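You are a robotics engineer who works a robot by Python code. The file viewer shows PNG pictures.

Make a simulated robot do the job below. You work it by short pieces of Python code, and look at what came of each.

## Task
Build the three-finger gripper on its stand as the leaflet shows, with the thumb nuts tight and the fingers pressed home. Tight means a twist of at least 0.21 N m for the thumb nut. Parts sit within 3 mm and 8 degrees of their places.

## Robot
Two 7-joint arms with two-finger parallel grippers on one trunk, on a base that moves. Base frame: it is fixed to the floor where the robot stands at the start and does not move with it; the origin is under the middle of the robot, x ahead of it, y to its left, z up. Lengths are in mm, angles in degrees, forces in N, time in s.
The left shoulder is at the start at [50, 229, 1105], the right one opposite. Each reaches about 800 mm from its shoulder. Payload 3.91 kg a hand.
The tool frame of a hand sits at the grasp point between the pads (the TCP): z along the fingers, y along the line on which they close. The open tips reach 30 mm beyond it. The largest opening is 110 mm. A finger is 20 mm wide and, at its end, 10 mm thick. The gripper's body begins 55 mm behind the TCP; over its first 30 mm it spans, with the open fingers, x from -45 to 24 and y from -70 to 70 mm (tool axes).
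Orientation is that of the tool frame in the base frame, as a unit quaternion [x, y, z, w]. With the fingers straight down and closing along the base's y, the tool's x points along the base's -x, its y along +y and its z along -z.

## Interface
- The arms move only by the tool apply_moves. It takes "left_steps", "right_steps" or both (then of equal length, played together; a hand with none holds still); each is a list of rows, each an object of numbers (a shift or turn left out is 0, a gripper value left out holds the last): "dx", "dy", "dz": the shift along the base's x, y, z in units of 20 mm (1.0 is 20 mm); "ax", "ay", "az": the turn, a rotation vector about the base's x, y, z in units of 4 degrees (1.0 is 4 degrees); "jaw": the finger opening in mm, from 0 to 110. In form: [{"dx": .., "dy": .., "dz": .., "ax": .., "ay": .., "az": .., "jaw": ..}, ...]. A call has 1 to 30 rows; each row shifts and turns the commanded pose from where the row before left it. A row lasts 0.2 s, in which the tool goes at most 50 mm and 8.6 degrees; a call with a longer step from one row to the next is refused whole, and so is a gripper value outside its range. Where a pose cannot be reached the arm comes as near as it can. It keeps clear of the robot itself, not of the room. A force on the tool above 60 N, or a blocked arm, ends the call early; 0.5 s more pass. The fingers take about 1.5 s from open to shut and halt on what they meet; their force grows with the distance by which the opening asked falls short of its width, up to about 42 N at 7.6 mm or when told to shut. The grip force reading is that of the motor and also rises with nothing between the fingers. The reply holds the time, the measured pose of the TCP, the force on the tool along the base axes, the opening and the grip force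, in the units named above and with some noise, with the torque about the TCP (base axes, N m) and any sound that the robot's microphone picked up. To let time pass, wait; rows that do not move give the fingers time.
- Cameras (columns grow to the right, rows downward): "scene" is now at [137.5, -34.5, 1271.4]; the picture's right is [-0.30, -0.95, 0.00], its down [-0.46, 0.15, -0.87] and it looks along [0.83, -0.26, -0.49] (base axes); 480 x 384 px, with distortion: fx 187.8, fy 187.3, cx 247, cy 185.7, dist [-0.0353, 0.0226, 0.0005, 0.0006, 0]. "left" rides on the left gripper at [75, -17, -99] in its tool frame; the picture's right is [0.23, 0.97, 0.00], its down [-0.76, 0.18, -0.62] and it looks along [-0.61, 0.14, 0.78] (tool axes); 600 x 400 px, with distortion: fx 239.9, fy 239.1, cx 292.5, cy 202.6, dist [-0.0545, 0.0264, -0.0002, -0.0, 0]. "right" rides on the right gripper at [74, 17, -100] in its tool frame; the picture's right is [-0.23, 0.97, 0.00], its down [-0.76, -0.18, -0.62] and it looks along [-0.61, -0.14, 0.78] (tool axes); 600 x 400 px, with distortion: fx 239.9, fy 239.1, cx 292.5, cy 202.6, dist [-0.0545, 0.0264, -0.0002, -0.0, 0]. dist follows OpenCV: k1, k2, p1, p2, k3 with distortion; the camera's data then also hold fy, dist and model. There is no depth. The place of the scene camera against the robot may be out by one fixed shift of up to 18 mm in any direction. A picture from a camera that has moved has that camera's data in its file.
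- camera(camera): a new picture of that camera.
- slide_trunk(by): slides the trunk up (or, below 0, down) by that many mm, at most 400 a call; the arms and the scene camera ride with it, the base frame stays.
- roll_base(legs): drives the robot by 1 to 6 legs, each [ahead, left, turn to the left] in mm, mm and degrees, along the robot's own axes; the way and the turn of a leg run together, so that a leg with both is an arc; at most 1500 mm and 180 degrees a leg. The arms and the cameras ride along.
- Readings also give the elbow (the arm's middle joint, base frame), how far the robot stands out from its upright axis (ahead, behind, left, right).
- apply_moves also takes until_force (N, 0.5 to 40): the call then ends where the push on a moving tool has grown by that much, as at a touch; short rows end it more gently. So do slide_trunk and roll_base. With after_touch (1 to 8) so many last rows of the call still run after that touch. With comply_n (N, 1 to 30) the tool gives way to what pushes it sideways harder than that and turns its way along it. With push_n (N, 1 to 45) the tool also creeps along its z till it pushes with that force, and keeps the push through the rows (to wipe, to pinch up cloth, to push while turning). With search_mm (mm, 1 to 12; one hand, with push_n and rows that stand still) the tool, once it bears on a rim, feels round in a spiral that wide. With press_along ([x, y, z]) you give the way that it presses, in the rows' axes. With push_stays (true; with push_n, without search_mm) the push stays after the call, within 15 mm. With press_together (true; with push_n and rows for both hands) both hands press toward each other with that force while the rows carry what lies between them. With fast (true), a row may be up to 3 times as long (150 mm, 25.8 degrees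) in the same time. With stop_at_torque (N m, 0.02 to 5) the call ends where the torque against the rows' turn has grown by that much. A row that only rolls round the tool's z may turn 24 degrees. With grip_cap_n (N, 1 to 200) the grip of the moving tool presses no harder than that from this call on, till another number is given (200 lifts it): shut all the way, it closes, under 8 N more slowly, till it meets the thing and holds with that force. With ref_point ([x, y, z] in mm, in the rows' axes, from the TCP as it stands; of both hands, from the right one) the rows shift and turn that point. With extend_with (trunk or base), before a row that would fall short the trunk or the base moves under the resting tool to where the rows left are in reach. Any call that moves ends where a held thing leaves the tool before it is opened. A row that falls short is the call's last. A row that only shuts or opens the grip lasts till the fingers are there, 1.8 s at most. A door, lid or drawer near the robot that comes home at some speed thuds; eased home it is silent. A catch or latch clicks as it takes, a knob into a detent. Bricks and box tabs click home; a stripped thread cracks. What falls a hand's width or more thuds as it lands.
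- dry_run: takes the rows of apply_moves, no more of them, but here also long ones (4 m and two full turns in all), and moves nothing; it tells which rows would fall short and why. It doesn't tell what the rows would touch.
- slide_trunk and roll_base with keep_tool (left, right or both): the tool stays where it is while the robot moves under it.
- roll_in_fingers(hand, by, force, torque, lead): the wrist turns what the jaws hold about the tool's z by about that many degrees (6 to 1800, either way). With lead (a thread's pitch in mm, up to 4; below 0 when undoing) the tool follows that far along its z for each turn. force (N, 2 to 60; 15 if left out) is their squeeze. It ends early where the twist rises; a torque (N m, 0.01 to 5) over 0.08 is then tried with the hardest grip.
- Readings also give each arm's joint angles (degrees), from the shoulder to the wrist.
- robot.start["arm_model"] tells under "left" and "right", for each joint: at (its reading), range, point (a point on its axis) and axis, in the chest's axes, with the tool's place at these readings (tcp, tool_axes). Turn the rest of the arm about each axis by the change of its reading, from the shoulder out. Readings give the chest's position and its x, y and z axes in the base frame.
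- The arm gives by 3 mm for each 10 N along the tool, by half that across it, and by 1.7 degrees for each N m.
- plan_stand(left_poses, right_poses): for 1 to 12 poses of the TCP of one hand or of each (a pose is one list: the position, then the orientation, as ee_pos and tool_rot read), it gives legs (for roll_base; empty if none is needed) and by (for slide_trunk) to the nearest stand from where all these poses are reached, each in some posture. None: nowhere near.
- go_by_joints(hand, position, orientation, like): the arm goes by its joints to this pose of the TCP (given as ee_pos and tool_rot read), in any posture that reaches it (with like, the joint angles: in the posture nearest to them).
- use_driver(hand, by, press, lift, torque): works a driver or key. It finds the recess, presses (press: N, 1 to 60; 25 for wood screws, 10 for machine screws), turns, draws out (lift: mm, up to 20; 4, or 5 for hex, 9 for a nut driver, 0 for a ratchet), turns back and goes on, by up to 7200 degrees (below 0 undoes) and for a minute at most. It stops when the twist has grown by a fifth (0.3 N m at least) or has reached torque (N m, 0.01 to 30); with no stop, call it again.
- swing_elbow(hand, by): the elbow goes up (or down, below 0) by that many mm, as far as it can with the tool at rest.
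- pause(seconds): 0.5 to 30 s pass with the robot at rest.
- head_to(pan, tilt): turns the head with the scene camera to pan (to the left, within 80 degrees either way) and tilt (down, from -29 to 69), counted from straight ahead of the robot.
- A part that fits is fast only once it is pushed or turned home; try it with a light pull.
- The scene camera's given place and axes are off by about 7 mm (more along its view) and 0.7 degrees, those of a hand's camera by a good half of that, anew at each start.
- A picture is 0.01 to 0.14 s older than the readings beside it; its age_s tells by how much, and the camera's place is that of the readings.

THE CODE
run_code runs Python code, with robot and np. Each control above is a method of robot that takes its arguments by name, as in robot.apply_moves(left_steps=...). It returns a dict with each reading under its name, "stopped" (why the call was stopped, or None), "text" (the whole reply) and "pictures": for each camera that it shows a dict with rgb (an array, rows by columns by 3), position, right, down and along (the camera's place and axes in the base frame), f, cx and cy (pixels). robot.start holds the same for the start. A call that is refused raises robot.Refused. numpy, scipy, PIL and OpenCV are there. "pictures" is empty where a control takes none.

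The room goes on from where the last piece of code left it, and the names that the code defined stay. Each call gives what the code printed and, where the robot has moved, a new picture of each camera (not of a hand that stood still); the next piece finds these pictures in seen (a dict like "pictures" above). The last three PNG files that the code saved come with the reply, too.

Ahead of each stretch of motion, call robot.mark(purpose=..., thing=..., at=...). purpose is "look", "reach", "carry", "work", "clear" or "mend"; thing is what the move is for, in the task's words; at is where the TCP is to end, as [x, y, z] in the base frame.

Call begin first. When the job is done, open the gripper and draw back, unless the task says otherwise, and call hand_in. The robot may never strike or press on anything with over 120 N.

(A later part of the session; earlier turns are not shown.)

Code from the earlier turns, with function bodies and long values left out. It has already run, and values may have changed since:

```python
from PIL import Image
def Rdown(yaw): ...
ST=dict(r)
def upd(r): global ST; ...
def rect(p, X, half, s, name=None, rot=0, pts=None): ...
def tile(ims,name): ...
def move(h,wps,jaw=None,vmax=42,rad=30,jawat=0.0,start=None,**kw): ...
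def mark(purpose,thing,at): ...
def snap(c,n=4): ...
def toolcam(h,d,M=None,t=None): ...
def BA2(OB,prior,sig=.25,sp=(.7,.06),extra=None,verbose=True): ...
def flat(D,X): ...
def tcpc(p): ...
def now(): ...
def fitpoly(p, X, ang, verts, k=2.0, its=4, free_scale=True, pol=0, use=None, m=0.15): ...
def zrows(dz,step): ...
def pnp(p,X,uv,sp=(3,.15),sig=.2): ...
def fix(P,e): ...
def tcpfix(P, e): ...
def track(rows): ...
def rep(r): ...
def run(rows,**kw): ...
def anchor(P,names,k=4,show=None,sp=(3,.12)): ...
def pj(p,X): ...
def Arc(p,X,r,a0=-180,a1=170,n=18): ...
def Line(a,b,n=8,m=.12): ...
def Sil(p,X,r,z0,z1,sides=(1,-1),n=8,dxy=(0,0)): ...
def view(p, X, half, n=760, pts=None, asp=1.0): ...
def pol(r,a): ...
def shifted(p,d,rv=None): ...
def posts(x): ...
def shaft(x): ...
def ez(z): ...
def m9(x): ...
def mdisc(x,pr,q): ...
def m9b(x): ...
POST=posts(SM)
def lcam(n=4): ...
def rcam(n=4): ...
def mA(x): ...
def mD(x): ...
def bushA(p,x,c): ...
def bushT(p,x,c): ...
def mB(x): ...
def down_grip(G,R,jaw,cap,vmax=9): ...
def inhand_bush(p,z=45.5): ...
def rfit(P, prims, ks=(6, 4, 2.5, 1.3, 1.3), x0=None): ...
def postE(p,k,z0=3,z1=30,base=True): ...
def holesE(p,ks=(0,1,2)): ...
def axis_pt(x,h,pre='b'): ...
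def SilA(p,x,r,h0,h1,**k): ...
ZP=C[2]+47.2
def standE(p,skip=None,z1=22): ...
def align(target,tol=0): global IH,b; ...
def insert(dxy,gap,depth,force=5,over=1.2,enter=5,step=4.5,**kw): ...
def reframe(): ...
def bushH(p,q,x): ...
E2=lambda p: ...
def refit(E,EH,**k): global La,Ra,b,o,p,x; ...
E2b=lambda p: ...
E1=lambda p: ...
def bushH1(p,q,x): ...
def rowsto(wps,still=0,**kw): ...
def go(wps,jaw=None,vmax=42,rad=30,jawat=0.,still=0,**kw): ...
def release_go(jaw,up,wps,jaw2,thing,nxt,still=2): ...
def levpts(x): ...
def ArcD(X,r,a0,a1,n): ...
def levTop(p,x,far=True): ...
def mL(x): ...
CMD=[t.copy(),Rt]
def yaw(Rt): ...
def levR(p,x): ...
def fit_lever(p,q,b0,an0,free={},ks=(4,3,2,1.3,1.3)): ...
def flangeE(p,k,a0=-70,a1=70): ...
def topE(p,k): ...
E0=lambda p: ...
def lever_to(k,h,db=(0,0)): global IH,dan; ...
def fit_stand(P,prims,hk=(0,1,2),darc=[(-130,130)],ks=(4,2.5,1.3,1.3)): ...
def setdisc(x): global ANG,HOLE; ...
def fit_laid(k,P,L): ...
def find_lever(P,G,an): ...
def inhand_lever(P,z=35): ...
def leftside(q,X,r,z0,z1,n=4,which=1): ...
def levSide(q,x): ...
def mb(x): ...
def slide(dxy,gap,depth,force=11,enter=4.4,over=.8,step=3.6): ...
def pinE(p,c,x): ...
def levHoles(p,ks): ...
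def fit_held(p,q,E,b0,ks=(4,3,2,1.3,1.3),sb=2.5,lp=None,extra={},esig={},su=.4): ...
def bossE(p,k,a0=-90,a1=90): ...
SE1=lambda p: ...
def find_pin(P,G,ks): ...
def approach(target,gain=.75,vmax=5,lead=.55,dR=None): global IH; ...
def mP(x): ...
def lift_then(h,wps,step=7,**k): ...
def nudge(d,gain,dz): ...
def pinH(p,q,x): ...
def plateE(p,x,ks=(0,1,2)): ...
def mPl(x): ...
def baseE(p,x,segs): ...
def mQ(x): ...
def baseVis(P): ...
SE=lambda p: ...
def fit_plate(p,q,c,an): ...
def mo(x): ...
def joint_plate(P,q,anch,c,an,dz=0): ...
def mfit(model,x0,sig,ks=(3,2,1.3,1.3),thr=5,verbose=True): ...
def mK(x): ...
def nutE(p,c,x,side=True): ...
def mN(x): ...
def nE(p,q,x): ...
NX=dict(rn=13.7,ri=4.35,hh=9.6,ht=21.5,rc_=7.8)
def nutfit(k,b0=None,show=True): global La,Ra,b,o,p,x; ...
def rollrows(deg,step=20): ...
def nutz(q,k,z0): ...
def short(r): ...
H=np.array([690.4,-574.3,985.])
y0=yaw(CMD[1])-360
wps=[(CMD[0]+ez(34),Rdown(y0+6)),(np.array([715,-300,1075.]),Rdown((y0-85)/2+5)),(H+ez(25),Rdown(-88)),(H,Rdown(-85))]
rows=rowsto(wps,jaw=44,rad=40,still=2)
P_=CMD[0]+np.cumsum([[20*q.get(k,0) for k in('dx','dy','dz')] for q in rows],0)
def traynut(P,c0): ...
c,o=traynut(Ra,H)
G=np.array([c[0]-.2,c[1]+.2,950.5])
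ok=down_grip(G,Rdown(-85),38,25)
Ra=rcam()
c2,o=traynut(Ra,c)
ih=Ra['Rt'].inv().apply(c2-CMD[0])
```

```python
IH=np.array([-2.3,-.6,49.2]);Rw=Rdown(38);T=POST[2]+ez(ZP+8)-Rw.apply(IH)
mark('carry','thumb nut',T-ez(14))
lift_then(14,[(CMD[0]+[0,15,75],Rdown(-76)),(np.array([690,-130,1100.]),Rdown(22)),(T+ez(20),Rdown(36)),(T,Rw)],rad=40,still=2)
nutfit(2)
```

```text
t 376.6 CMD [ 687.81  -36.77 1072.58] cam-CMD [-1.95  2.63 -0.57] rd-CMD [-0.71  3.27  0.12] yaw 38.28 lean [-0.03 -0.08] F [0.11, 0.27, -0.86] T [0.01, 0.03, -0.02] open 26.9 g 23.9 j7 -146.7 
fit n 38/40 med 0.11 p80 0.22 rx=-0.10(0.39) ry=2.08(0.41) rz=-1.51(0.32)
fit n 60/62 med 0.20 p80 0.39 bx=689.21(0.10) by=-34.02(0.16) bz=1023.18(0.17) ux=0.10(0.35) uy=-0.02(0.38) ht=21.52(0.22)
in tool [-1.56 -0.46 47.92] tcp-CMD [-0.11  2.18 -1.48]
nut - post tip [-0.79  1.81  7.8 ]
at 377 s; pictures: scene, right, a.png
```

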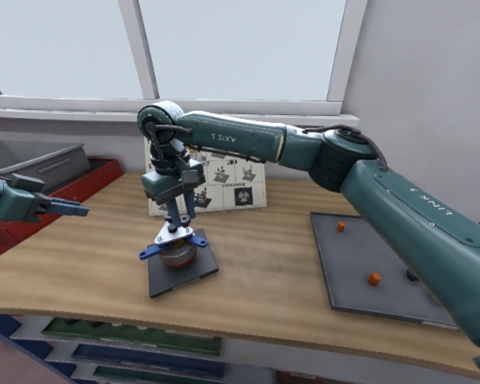

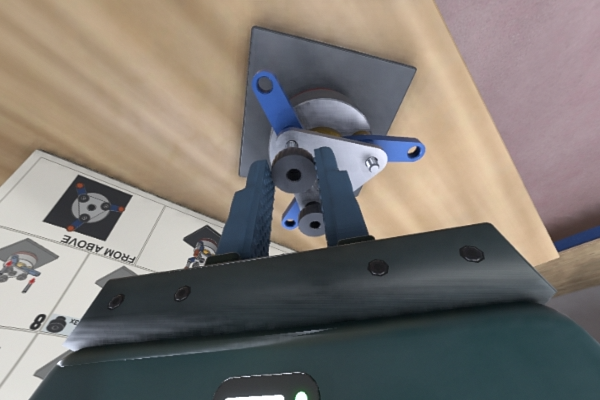

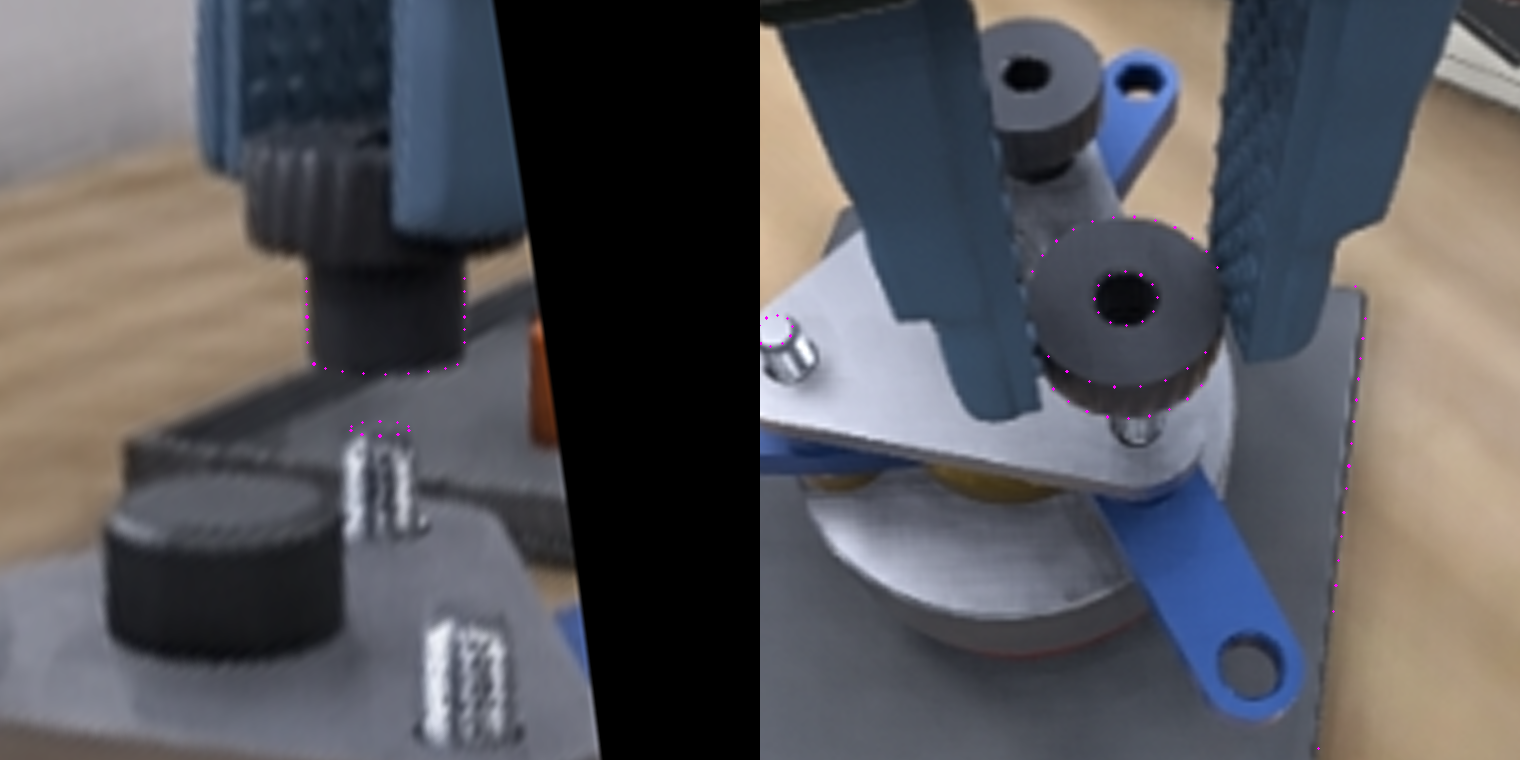

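```python
approach(POST[2]+ez(ZP+2.5),vmax=3)
nutfit(2)
```

```text
t 377.6 CMD [ 688.49  -36.39 1065.8 ] cam-CMD [-0.32  0.42  3.38] rd-CMD [-0.49 -0.41  3.5 ] yaw 38.20 lean [0.06 0.01] F [0.3, -0.3, -1.1] T [0.02, 0.01, -0.03] open 26.9 g 24.4 j7 -146.7 
fit n 39/41 med 0.10 p80 0.22 rx=-0.33(0.37) ry=-1.15(0.40) rz=1.72(0.30)
fit n 60/62 med 0.19 p80 0.32 bx=689.82(0.09) by=-36.78(0.16) bz=1019.35(0.15) ux=0.06(0.34) uy=0.00(0.38) ht=21.44(0.22)
in tool [-1.75 -0.48 48.16] tcp-CMD [-0.38 -1.08  1.71]
nut - post tip [-0.17 -0.95  3.97]
at 378 s; pictures: scene, right, a.png
```

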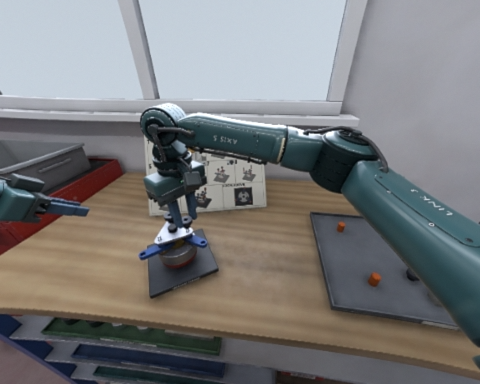

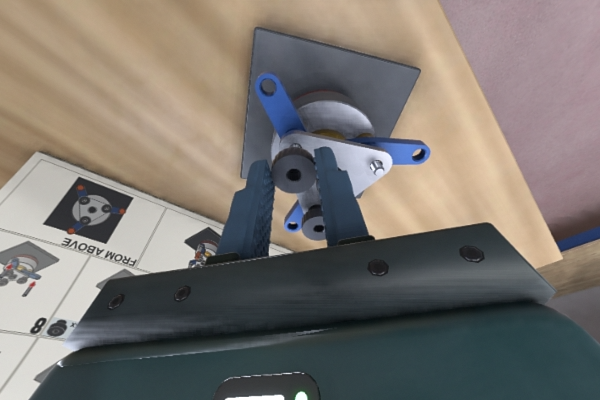

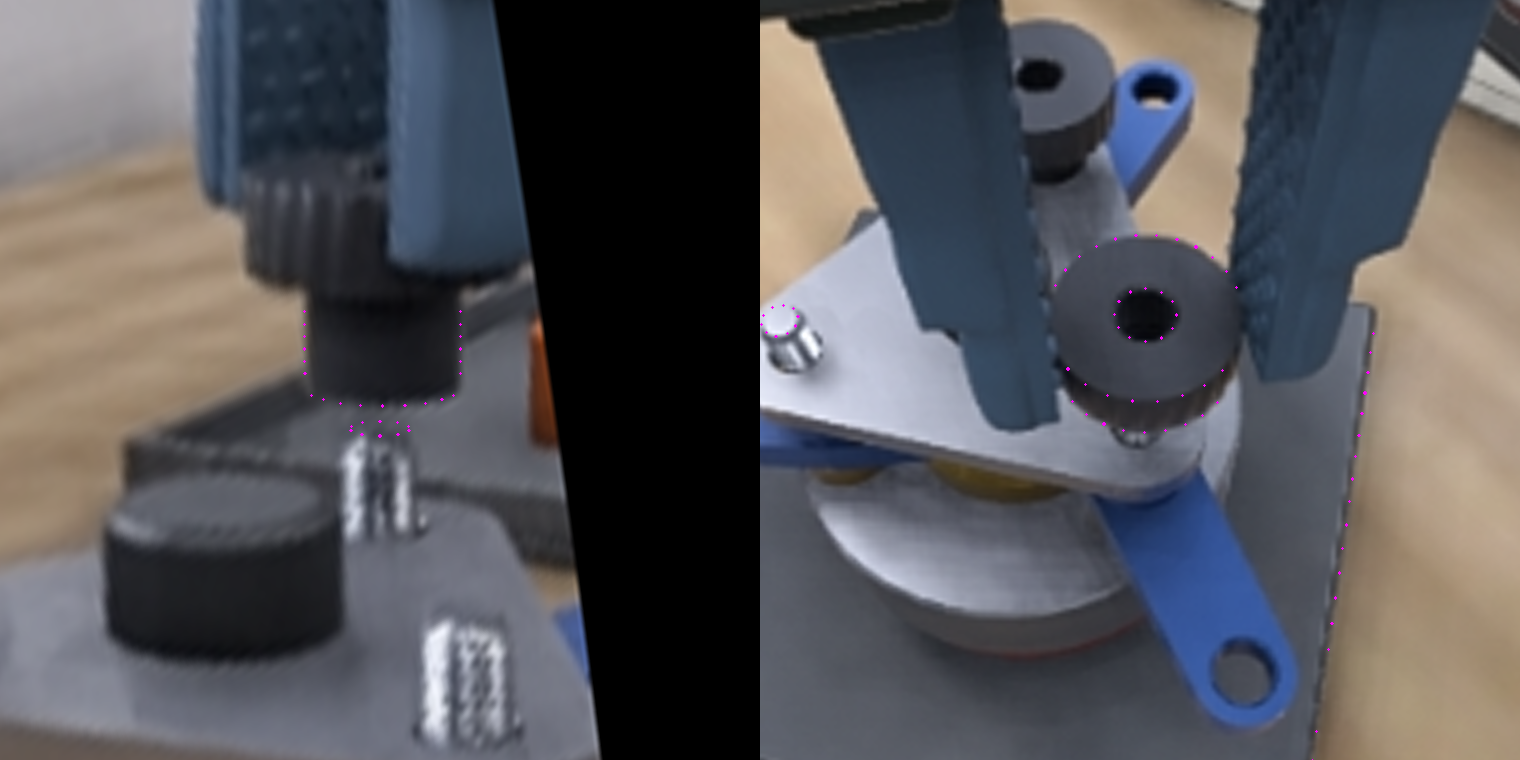

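```python
rows=[dict(dx=.05/20,dy=.3/20,dz=-2.6/20)]+zrows(-8,1.15)
r=run(rows,until_force=4,comply_n=2);print(r['stopped'])
CMD[0][2]=now()[0][2]-.3
nutfit(2)
```

```text
t 379.5 CMD [ 688.54  -36.09 1055.2 ] cam-CMD [-0.53 -0.23  3.42] rd-CMD [-0.44  1.09  4.  ] yaw 38.22 lean [0.03 0.14] F [1.4, 2.8, 2.3] T [0.02, -0.01, 0.0] open 26.9 g 24.5 j7 -146.5 
None
fit n 39/40 med 0.13 p80 0.25 rx=-0.38(0.35) ry=-0.70(0.39) rz=-0.43(0.28)
fit n 60/62 med 0.21 p80 0.50 bx=689.90(0.09) by=-35.83(0.17) bz=1009.59(0.18) ux=0.05(0.35) uy=-0.01(0.39) ht=21.50(0.23)
in tool [-1.9  -0.44 48.29] tcp-CMD [-0.42 -0.64 -0.43]
nut - post tip [-0.09 -0.01 -5.79]
at 380 s; pictures: scene, right, a.png
```

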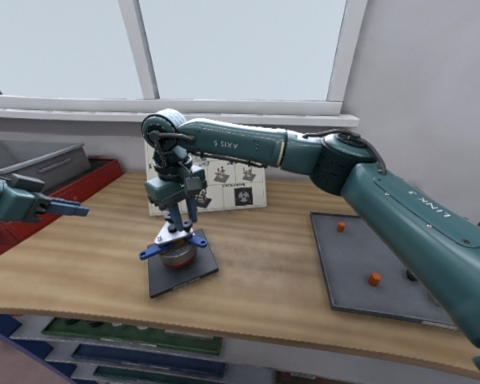

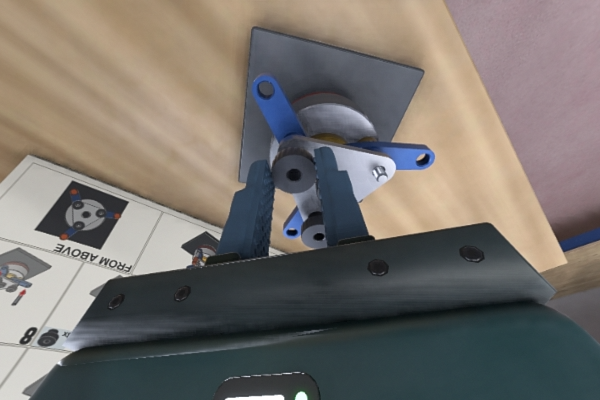

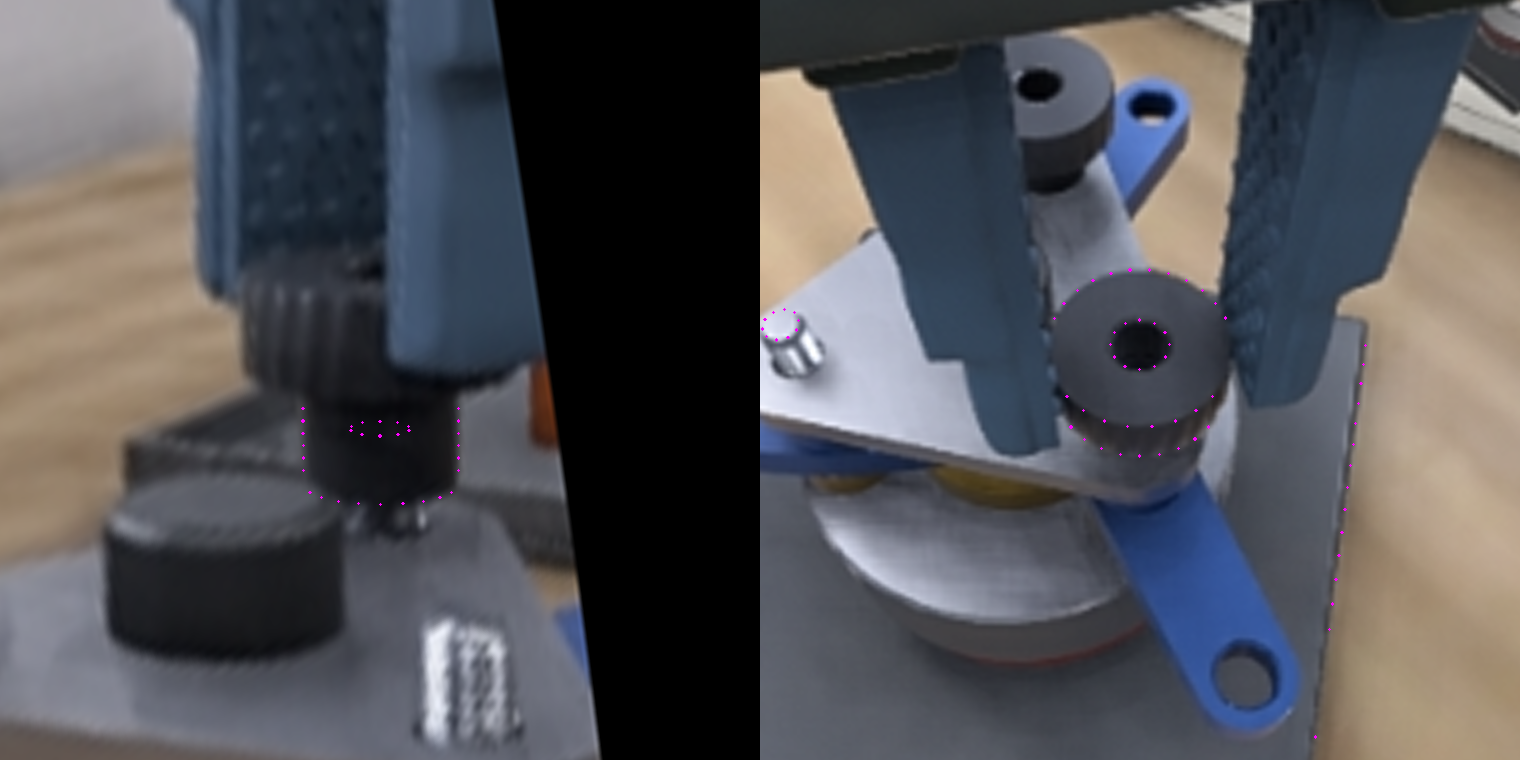

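```python
mark('work','thumb nut',POST[2]+ez(1053))
off=CMD[1].apply([-1.9,-.3,0]);ax0=CMD[0]+off;R0_=CMD[1]
try:
    r=run(rollrows(306,22),push_n=4,stop_at_torque=.2,ref_point=[float(v) for v in off]);print(r['stopped'])
    CMD[0]=ax0-CMD[1].apply([-1.9,-.3,0])
    La=lcam();x,o=nutz(La,2,1008.5);X=POST[2]+ez(ZP+5)
    tile([view(La,X,38,760,pts=o[0][1]),view(rcam(),X,80,760)],'a.png')
except robot.Refused as e: print(e)
```

```text
t 383.0 CMD [ 688.54  -36.09 1058.32] cam-CMD [ 0.79 -0.23 -0.1 ] rd-CMD [ 0.16 -0.31 -0.42] yaw 91.83 lean [0.34 0.1 ] F [0.0, 3.0, 2.6] T [0.15, -0.06, 0.03] open 27.1 g 24.2 j7 158.5 
None
fit n 20/23 med 0.17 p80 0.31 z=1008.64(0.16) d=-0.06(0.09)
at 383 s; pictures: scene, right, a.png
```

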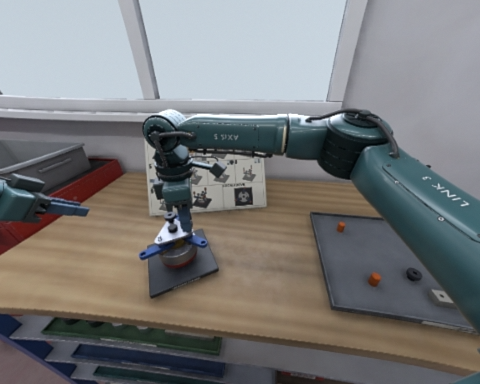

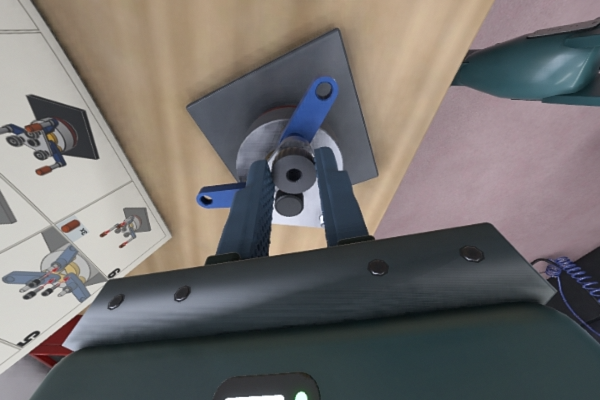

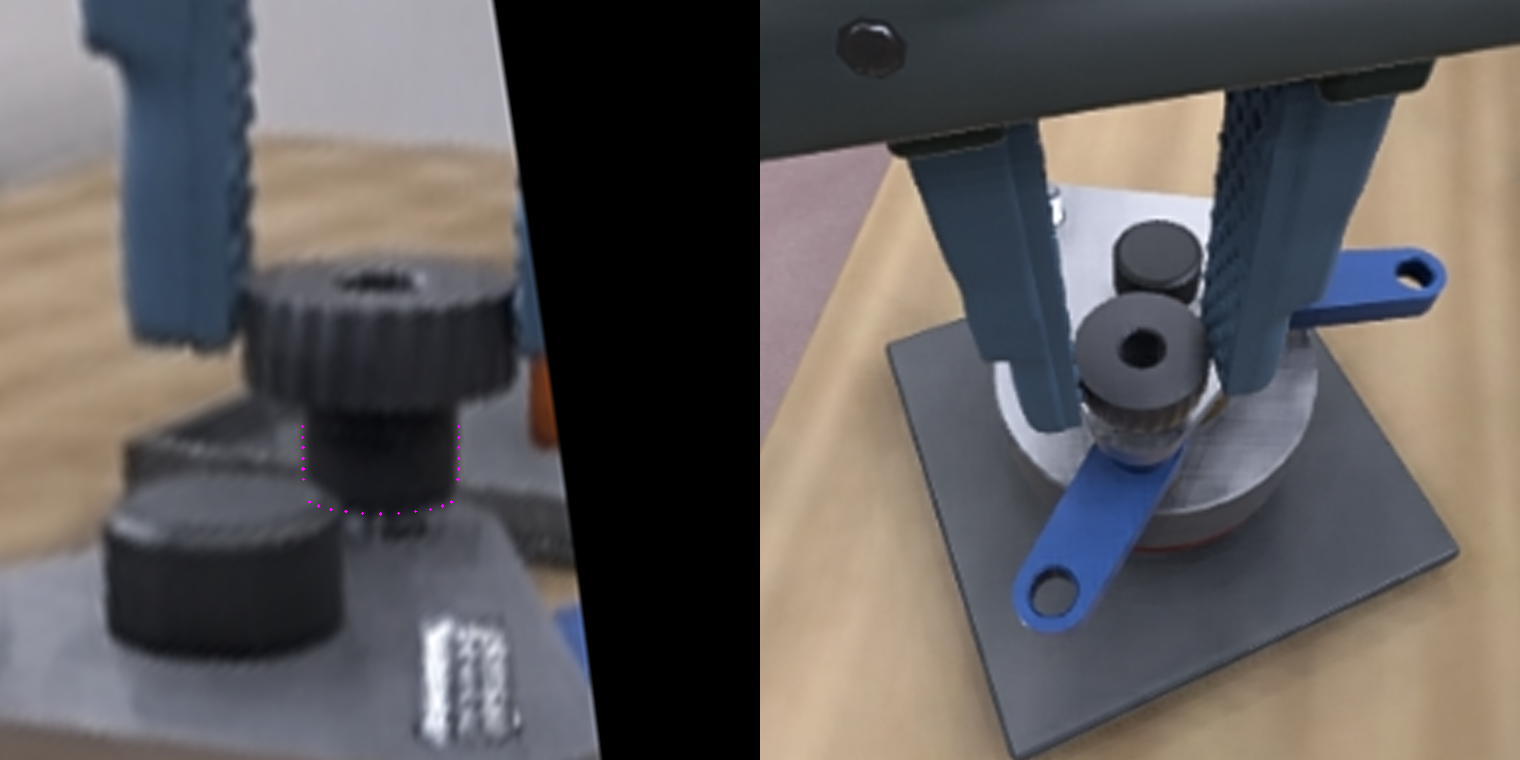

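```python
def regrip(shift,back=320,jaw=35):
    a=CMD[1].apply([0,0,-1.])*7/4
    rows=[dict(jaw=jaw),dict(dx=shift[0]/20,dy=shift[1]/20,dz=shift[2]/20,ax=a[0],ay=a[1],az=a[2])]+rollrows(-(back-7),23)+[dict(jaw=0)]
    r=upd(robot.apply_moves(right_steps=rows,grip_cap_n=25));track(rows);return r
def stroke(deg,step=23,tq=.15):
    r=run(rollrows(deg,step),stop_at_torque=tq);return r
sh=CMD[1].apply([-1.9,-.2,0])+ez(-.8)
for i in range(3):
    r=regrip(sh,320 if i==0 else 322);sh=ez(-1.1);print('grip',r['right_opening'],r['right_contact_force'],r['right_joint angles'][6],r['stopped'])
    if r['stopped'] or not 25<r['right_opening']<29: break
    r=stroke(322)
    La=lcam();x,o=nutz(La,2,1007.5-1.1*i)
    if r['stopped']: break
tile([view(La,X,38,760,pts=o[0][1]),view(rcam(),X,80,760)],'a.png')
```

```text
grip 26.7 [-0.1, 0.5, 0.3] -160.6 None
t 391.4 CMD [ 690.12  -35.16 1057.52] cam-CMD [-0.17 -1.   -2.67] rd-CMD [ 0.58  0.96 -3.42] yaw 90.33 lean [ 0.21 -0.09] F [0.4, 1.0, 0.2] T [0.05, -0.04, 0.01] open 26.3 g 24.0 j7 160.3 
fit n 20/23 med 0.22 p80 0.46 z=1007.52(0.21) d=-0.07(0.09)
grip 26.8 [-0.2, 0.2, -0.1] -160.4 None
t 399.2 CMD [ 690.12  -35.16 1056.42] cam-CMD [-1.63  0.44 -4.96] rd-CMD [-1.42 -0.84 -4.22] yaw 90.16 lean [0.11 0.02] F [0.1, 3.5, 0.9] T [0.03, -0.05, 0.0] open 26.7 g 24.1 j7 160.4 
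fit n 21/23 med 0.21 p80 0.52 z=1006.14(0.17) d=-0.36(0.09)
grip 26.8 [-2.7, 0.6, -0.2] -160.8 None
t 407.2 CMD [ 690.12  -35.16 1055.32] cam-CMD [-0.38  0.09 -3.31] rd-CMD [-0.72  0.56 -2.72] yaw 90.04 lean [0.17 0.12] F [-0.8, 4.2, -0.3] T [0.07, -0.02, 0.05] open 26.8 g 23.5 j7 160.6 
fit n 20/23 med 0.18 p80 0.63 z=1005.25(0.16) d=-0.07(0.12)
at 407 s; pictures: scene, right, a.png
```

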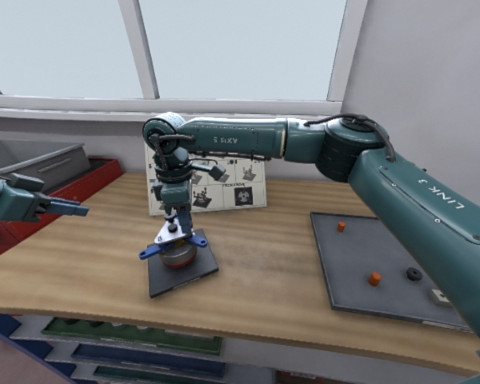

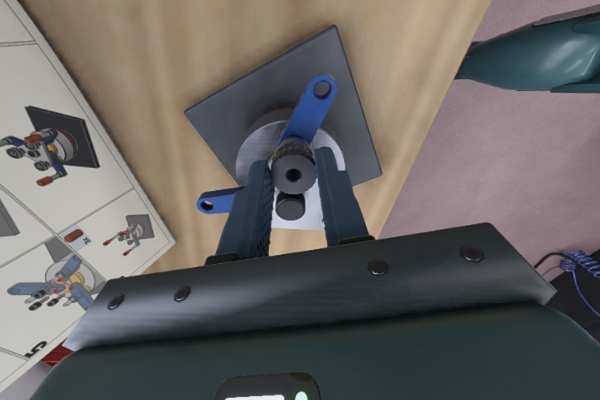

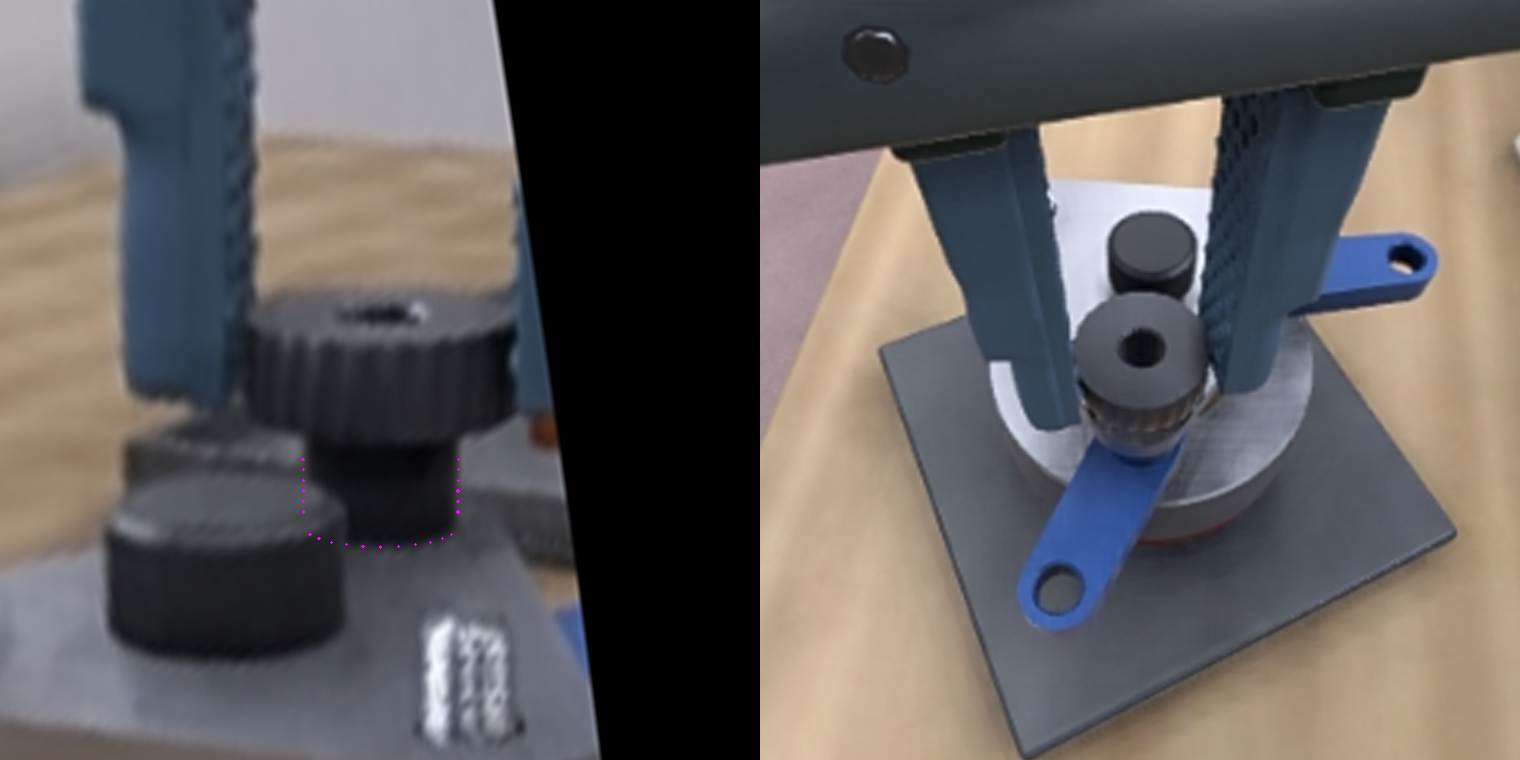

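```python
def regrip(shift,back=320,jaw=35,cap=25):
    a=CMD[1].apply([0,0,-1.])*7/4
    rows=[dict(jaw=jaw),dict(dx=shift[0]/20,dy=shift[1]/20,dz=shift[2]/20,ax=a[0],ay=a[1],az=a[2])]+rollrows(-(back-7),23)+[dict(jaw=0)]
    r=upd(robot.apply_moves(right_steps=rows,grip_cap_n=cap));track(rows);return r
def rolls(steps):
    a=CMD[1].apply([0,0,1.])/4;return [dict(ax=a[0]*s,ay=a[1]*s,az=a[2]*s) for s in steps]
r=regrip(np.array([0,-.2,.2]),322,cap=33);j0=r['right_joint angles'][6];print('grip',r['right_opening'],r['right_contact_force'],r['right_torque'],j0,r['stopped'])
r=run(rolls([18,20,20,16,12,9,7,5]+[4]*22),stop_at_torque=.32);print(r['stopped'],r['right_joint angles'][6]-j0)
print([robot.camera(camera='right').get('right_torque') for i in range(5)])
La=lcam();x,o=nutz(La,2,1004.6)
tile([view(La,X,38,760,pts=o[0][1]),view(rcam(),X,80,760)],'a.png')
```

```text
grip 26.5 [-0.2, 0.4, 0.2] [-0.03, -0.01, 0.05] -160.5 None
t 417.1 CMD [ 690.12  -35.36 1055.52] cam-CMD [-0.52  0.04 -4.56] rd-CMD [-0.32  0.46 -2.62] yaw -82.33 lean [0.04 0.11] F [-0.3, 0.2, 0.0] T [0.0, -0.05, 0.02] open 26.5 g 29.0 j7 -26.4 ['stopped in row 16 (right hand): the torque grew by the amount asked; the commanded pose is now the measured one']
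stopped in row 16 (right hand): the torque grew by the amount asked; the commanded pose is now the measured one 134.1
[None, None, None, None, None]
fit n 19/23 med 0.10 p80 0.57 z=1004.82(0.16) d=0.16(0.10)
at 417 s; pictures: scene, right, a.png
```

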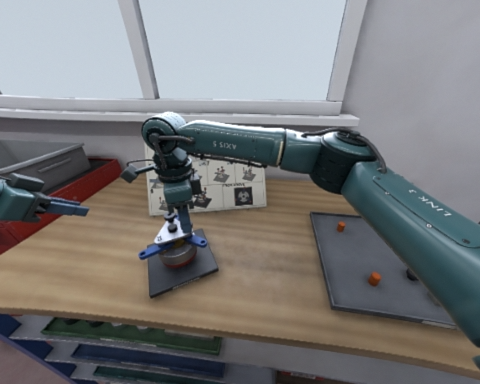

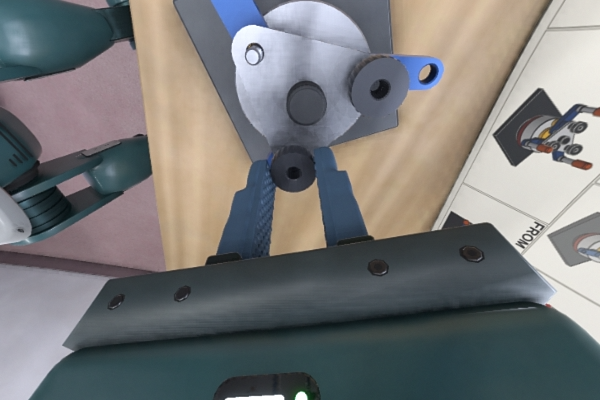

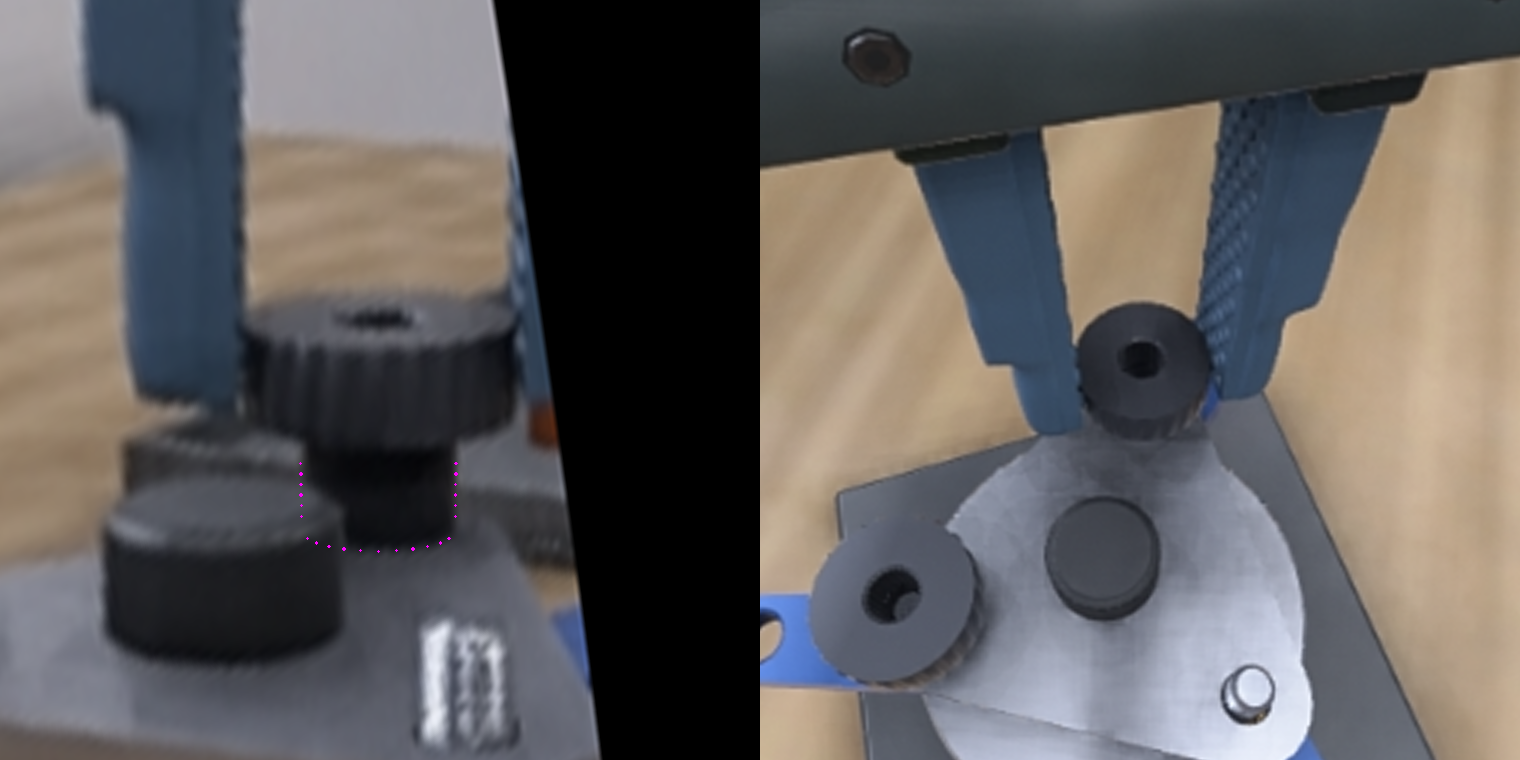

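```python
CMD[1]=now()[1];reframe()
j0=ST['right_joint angles'][6]
r=run(rolls([.6,.6])+[dict(dz=0.)]*2);print(r['right_joint angles'][6]-j0,[k for k in r if 'torque' in k])
```

```text
t 417.9 CMD [ 690.2   -35.96 1051.03] cam-CMD [ 0.45 -0.21  2.36] rd-CMD [-0.4   0.96  1.87] yaw -82.93 lean [0.12 0.15] F [1.3, 2.53, 0.06] T [0.03, 0.0, 0.22] open 26.5 g 28.9 j7 -25.9 
0.5 ['left_torque', 'right_torque']
at 418 s; pictures: scene
```

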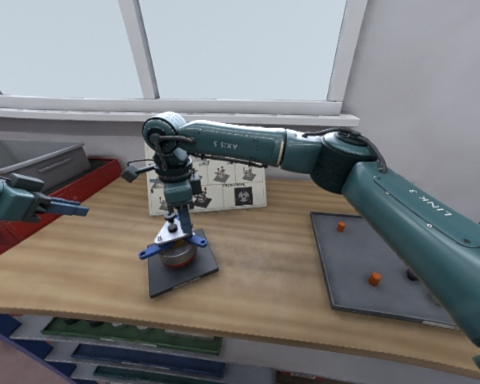

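```python
r=run(rolls([.6])+[dict(dz=0.)]*2);print(r['right_joint angles'][6]-j0)
```

```text
t 418.6 CMD [ 690.2   -35.96 1051.03] cam-CMD [ 0.48 -0.92  2.55] rd-CMD [-0.4   0.96  1.87] yaw -83.38 lean [0.19 0.22] F [1.59, 2.66, -0.36] T [0.03, 0.0, 0.21] open 26.5 g 28.8 j7 -25.2 
1.1999999999999993
at 419 s; pictures: scene
```

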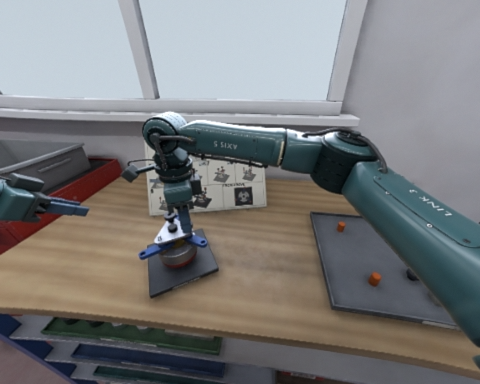

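```python
L0=lcam(8)
r=run(rolls([1.5,1.5])+[dict(dz=0.)]*2);print(r['right_joint angles'][6]-j0)
L1=lcam(8);Xn=POST[2]+ez(1021)
tile([view(L0,Xn,20,700),view(L1,Xn,20,700)],'a.png')
```

```text
t 419.9 CMD [ 690.2   -35.96 1051.03] cam-CMD [0.04 1.18 2.38] rd-CMD [-0.4   0.96  1.87] yaw -86.59 lean [ 0. -0.] F [0.13, 0.37, -0.19] T [-0.01, -0.01, 0.18] open 26.5 g 29.3 j7 -22.1 
4.299999999999997
at 420 s; pictures: scene, right, a.png
```

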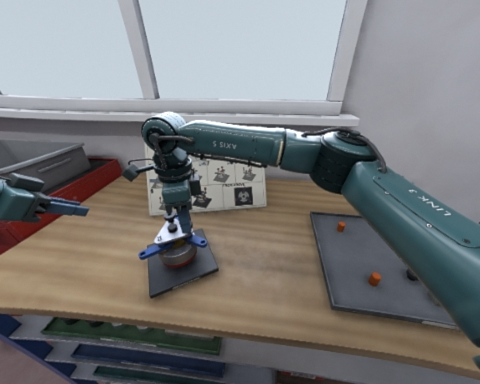

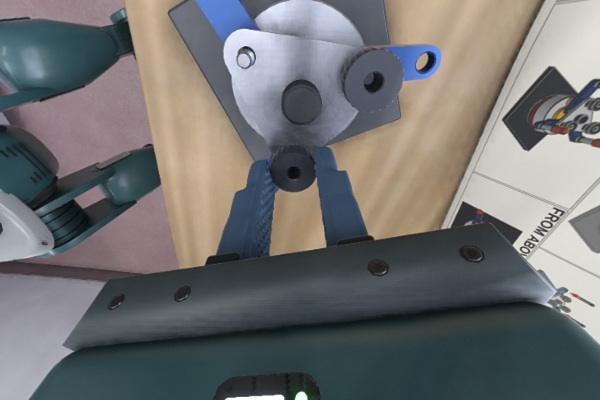

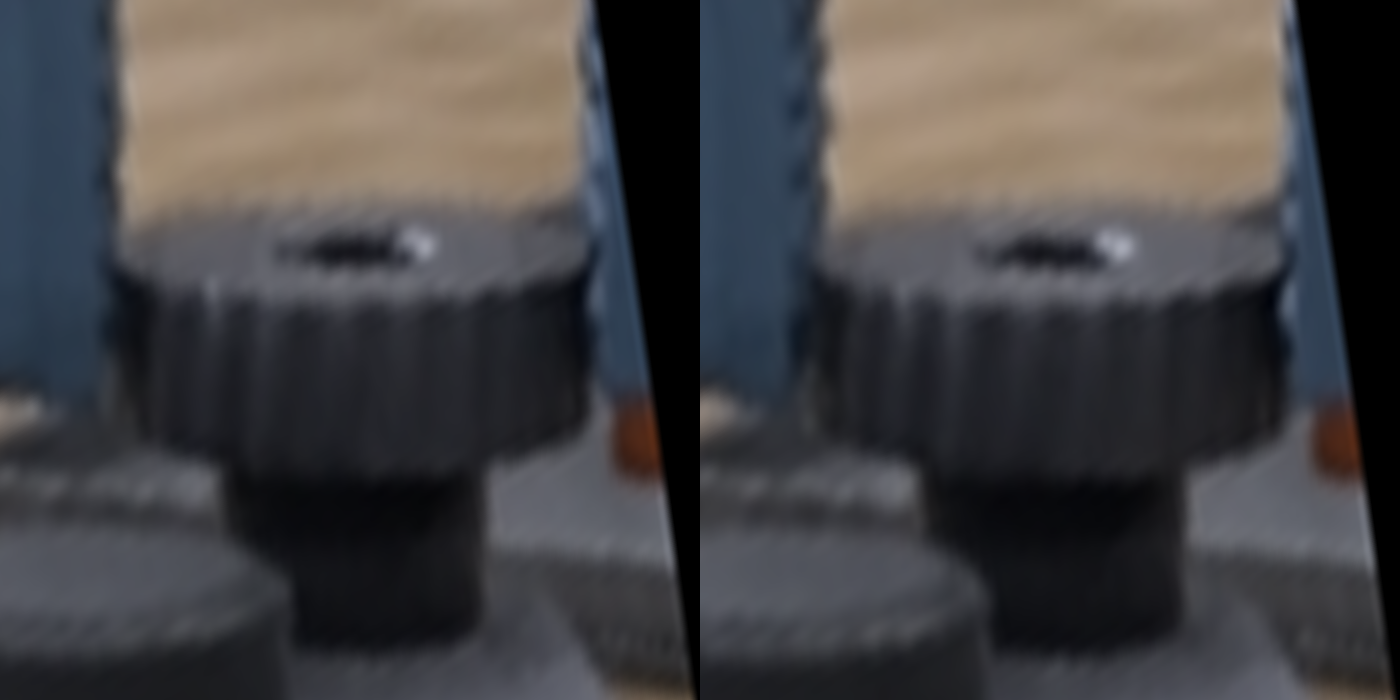

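```python
for i in range(4):
    r=run(rolls([3,3,2]),stop_at_torque=.25);print(r['stopped'],round(r['right_joint angles'][6]-j0,1),r['right_torque'][2])
    if r['stopped'] or r['right_torque'][2]>=.30: break
L2=lcam(8);tile([view(L1,Xn,20,700),view(L2,Xn,20,700)],'a.png')
```

```text
t 421.2 CMD [ 690.2   -35.96 1051.03] cam-CMD [ 0.16 -0.29  1.95] rd-CMD [-0.4   1.16  1.87] yaw -94.24 lean [-0.01 -0.06] F [0.0, -0.7, -0.2] T [0.02, -0.06, 0.38] open 26.5 g 29.0 j7 -14.6 
None 11.8 0.38
at 421 s; pictures: scene, right, a.png
```

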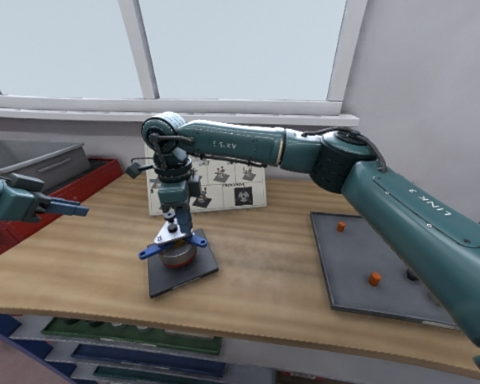

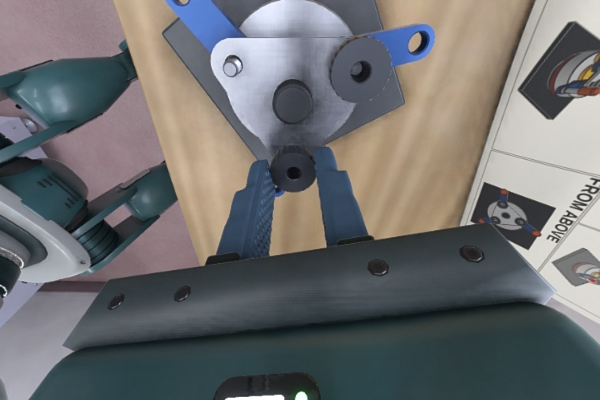

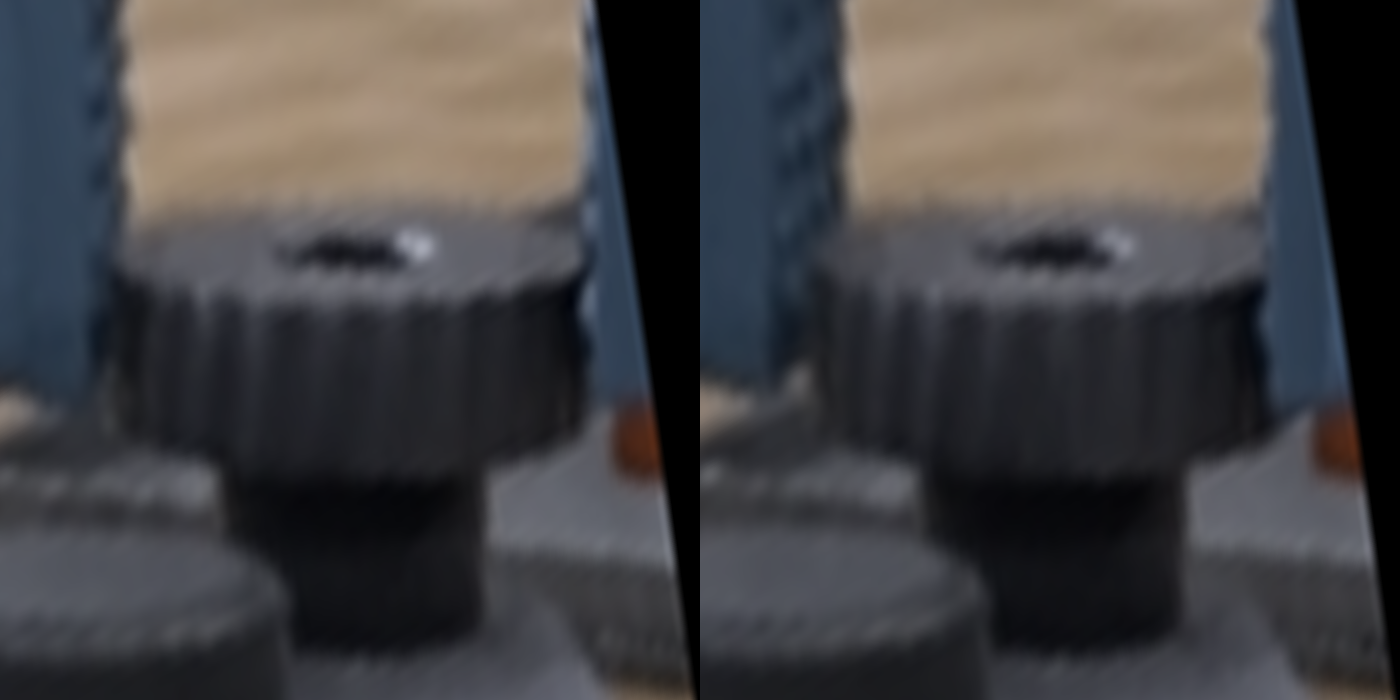

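```python
r=upd(robot.pause(seconds=.5));print(r['t'],r['right_torque'],r['right_joint angles'][6]-j0)
```

```text
421.7 [-0.01, 0.0, 0.23] 12.2
at 422 s; pictures: scene
```

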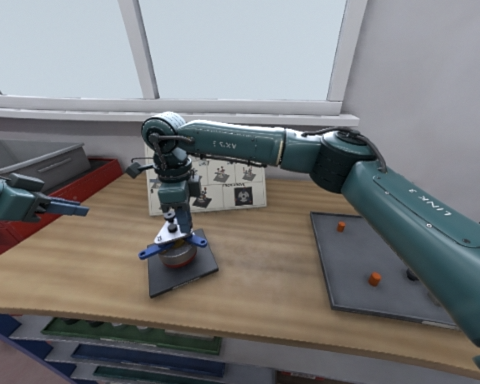

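```python
for i in range(2):
    r=upd(robot.pause(seconds=.5));print(r['t'],r['right_torque'],r['right_joint angles'][6]-j0)
L3=lcam(8);tile([view(L2,Xn,20,700),view(L3,Xn,20,700)],'a.png')
```

```text
422.2 [-0.01, -0.02, 0.15] 12.2
422.7 [0.0, -0.04, 0.14] 12.299999999999999
at 423 s; pictures: scene, a.png
```

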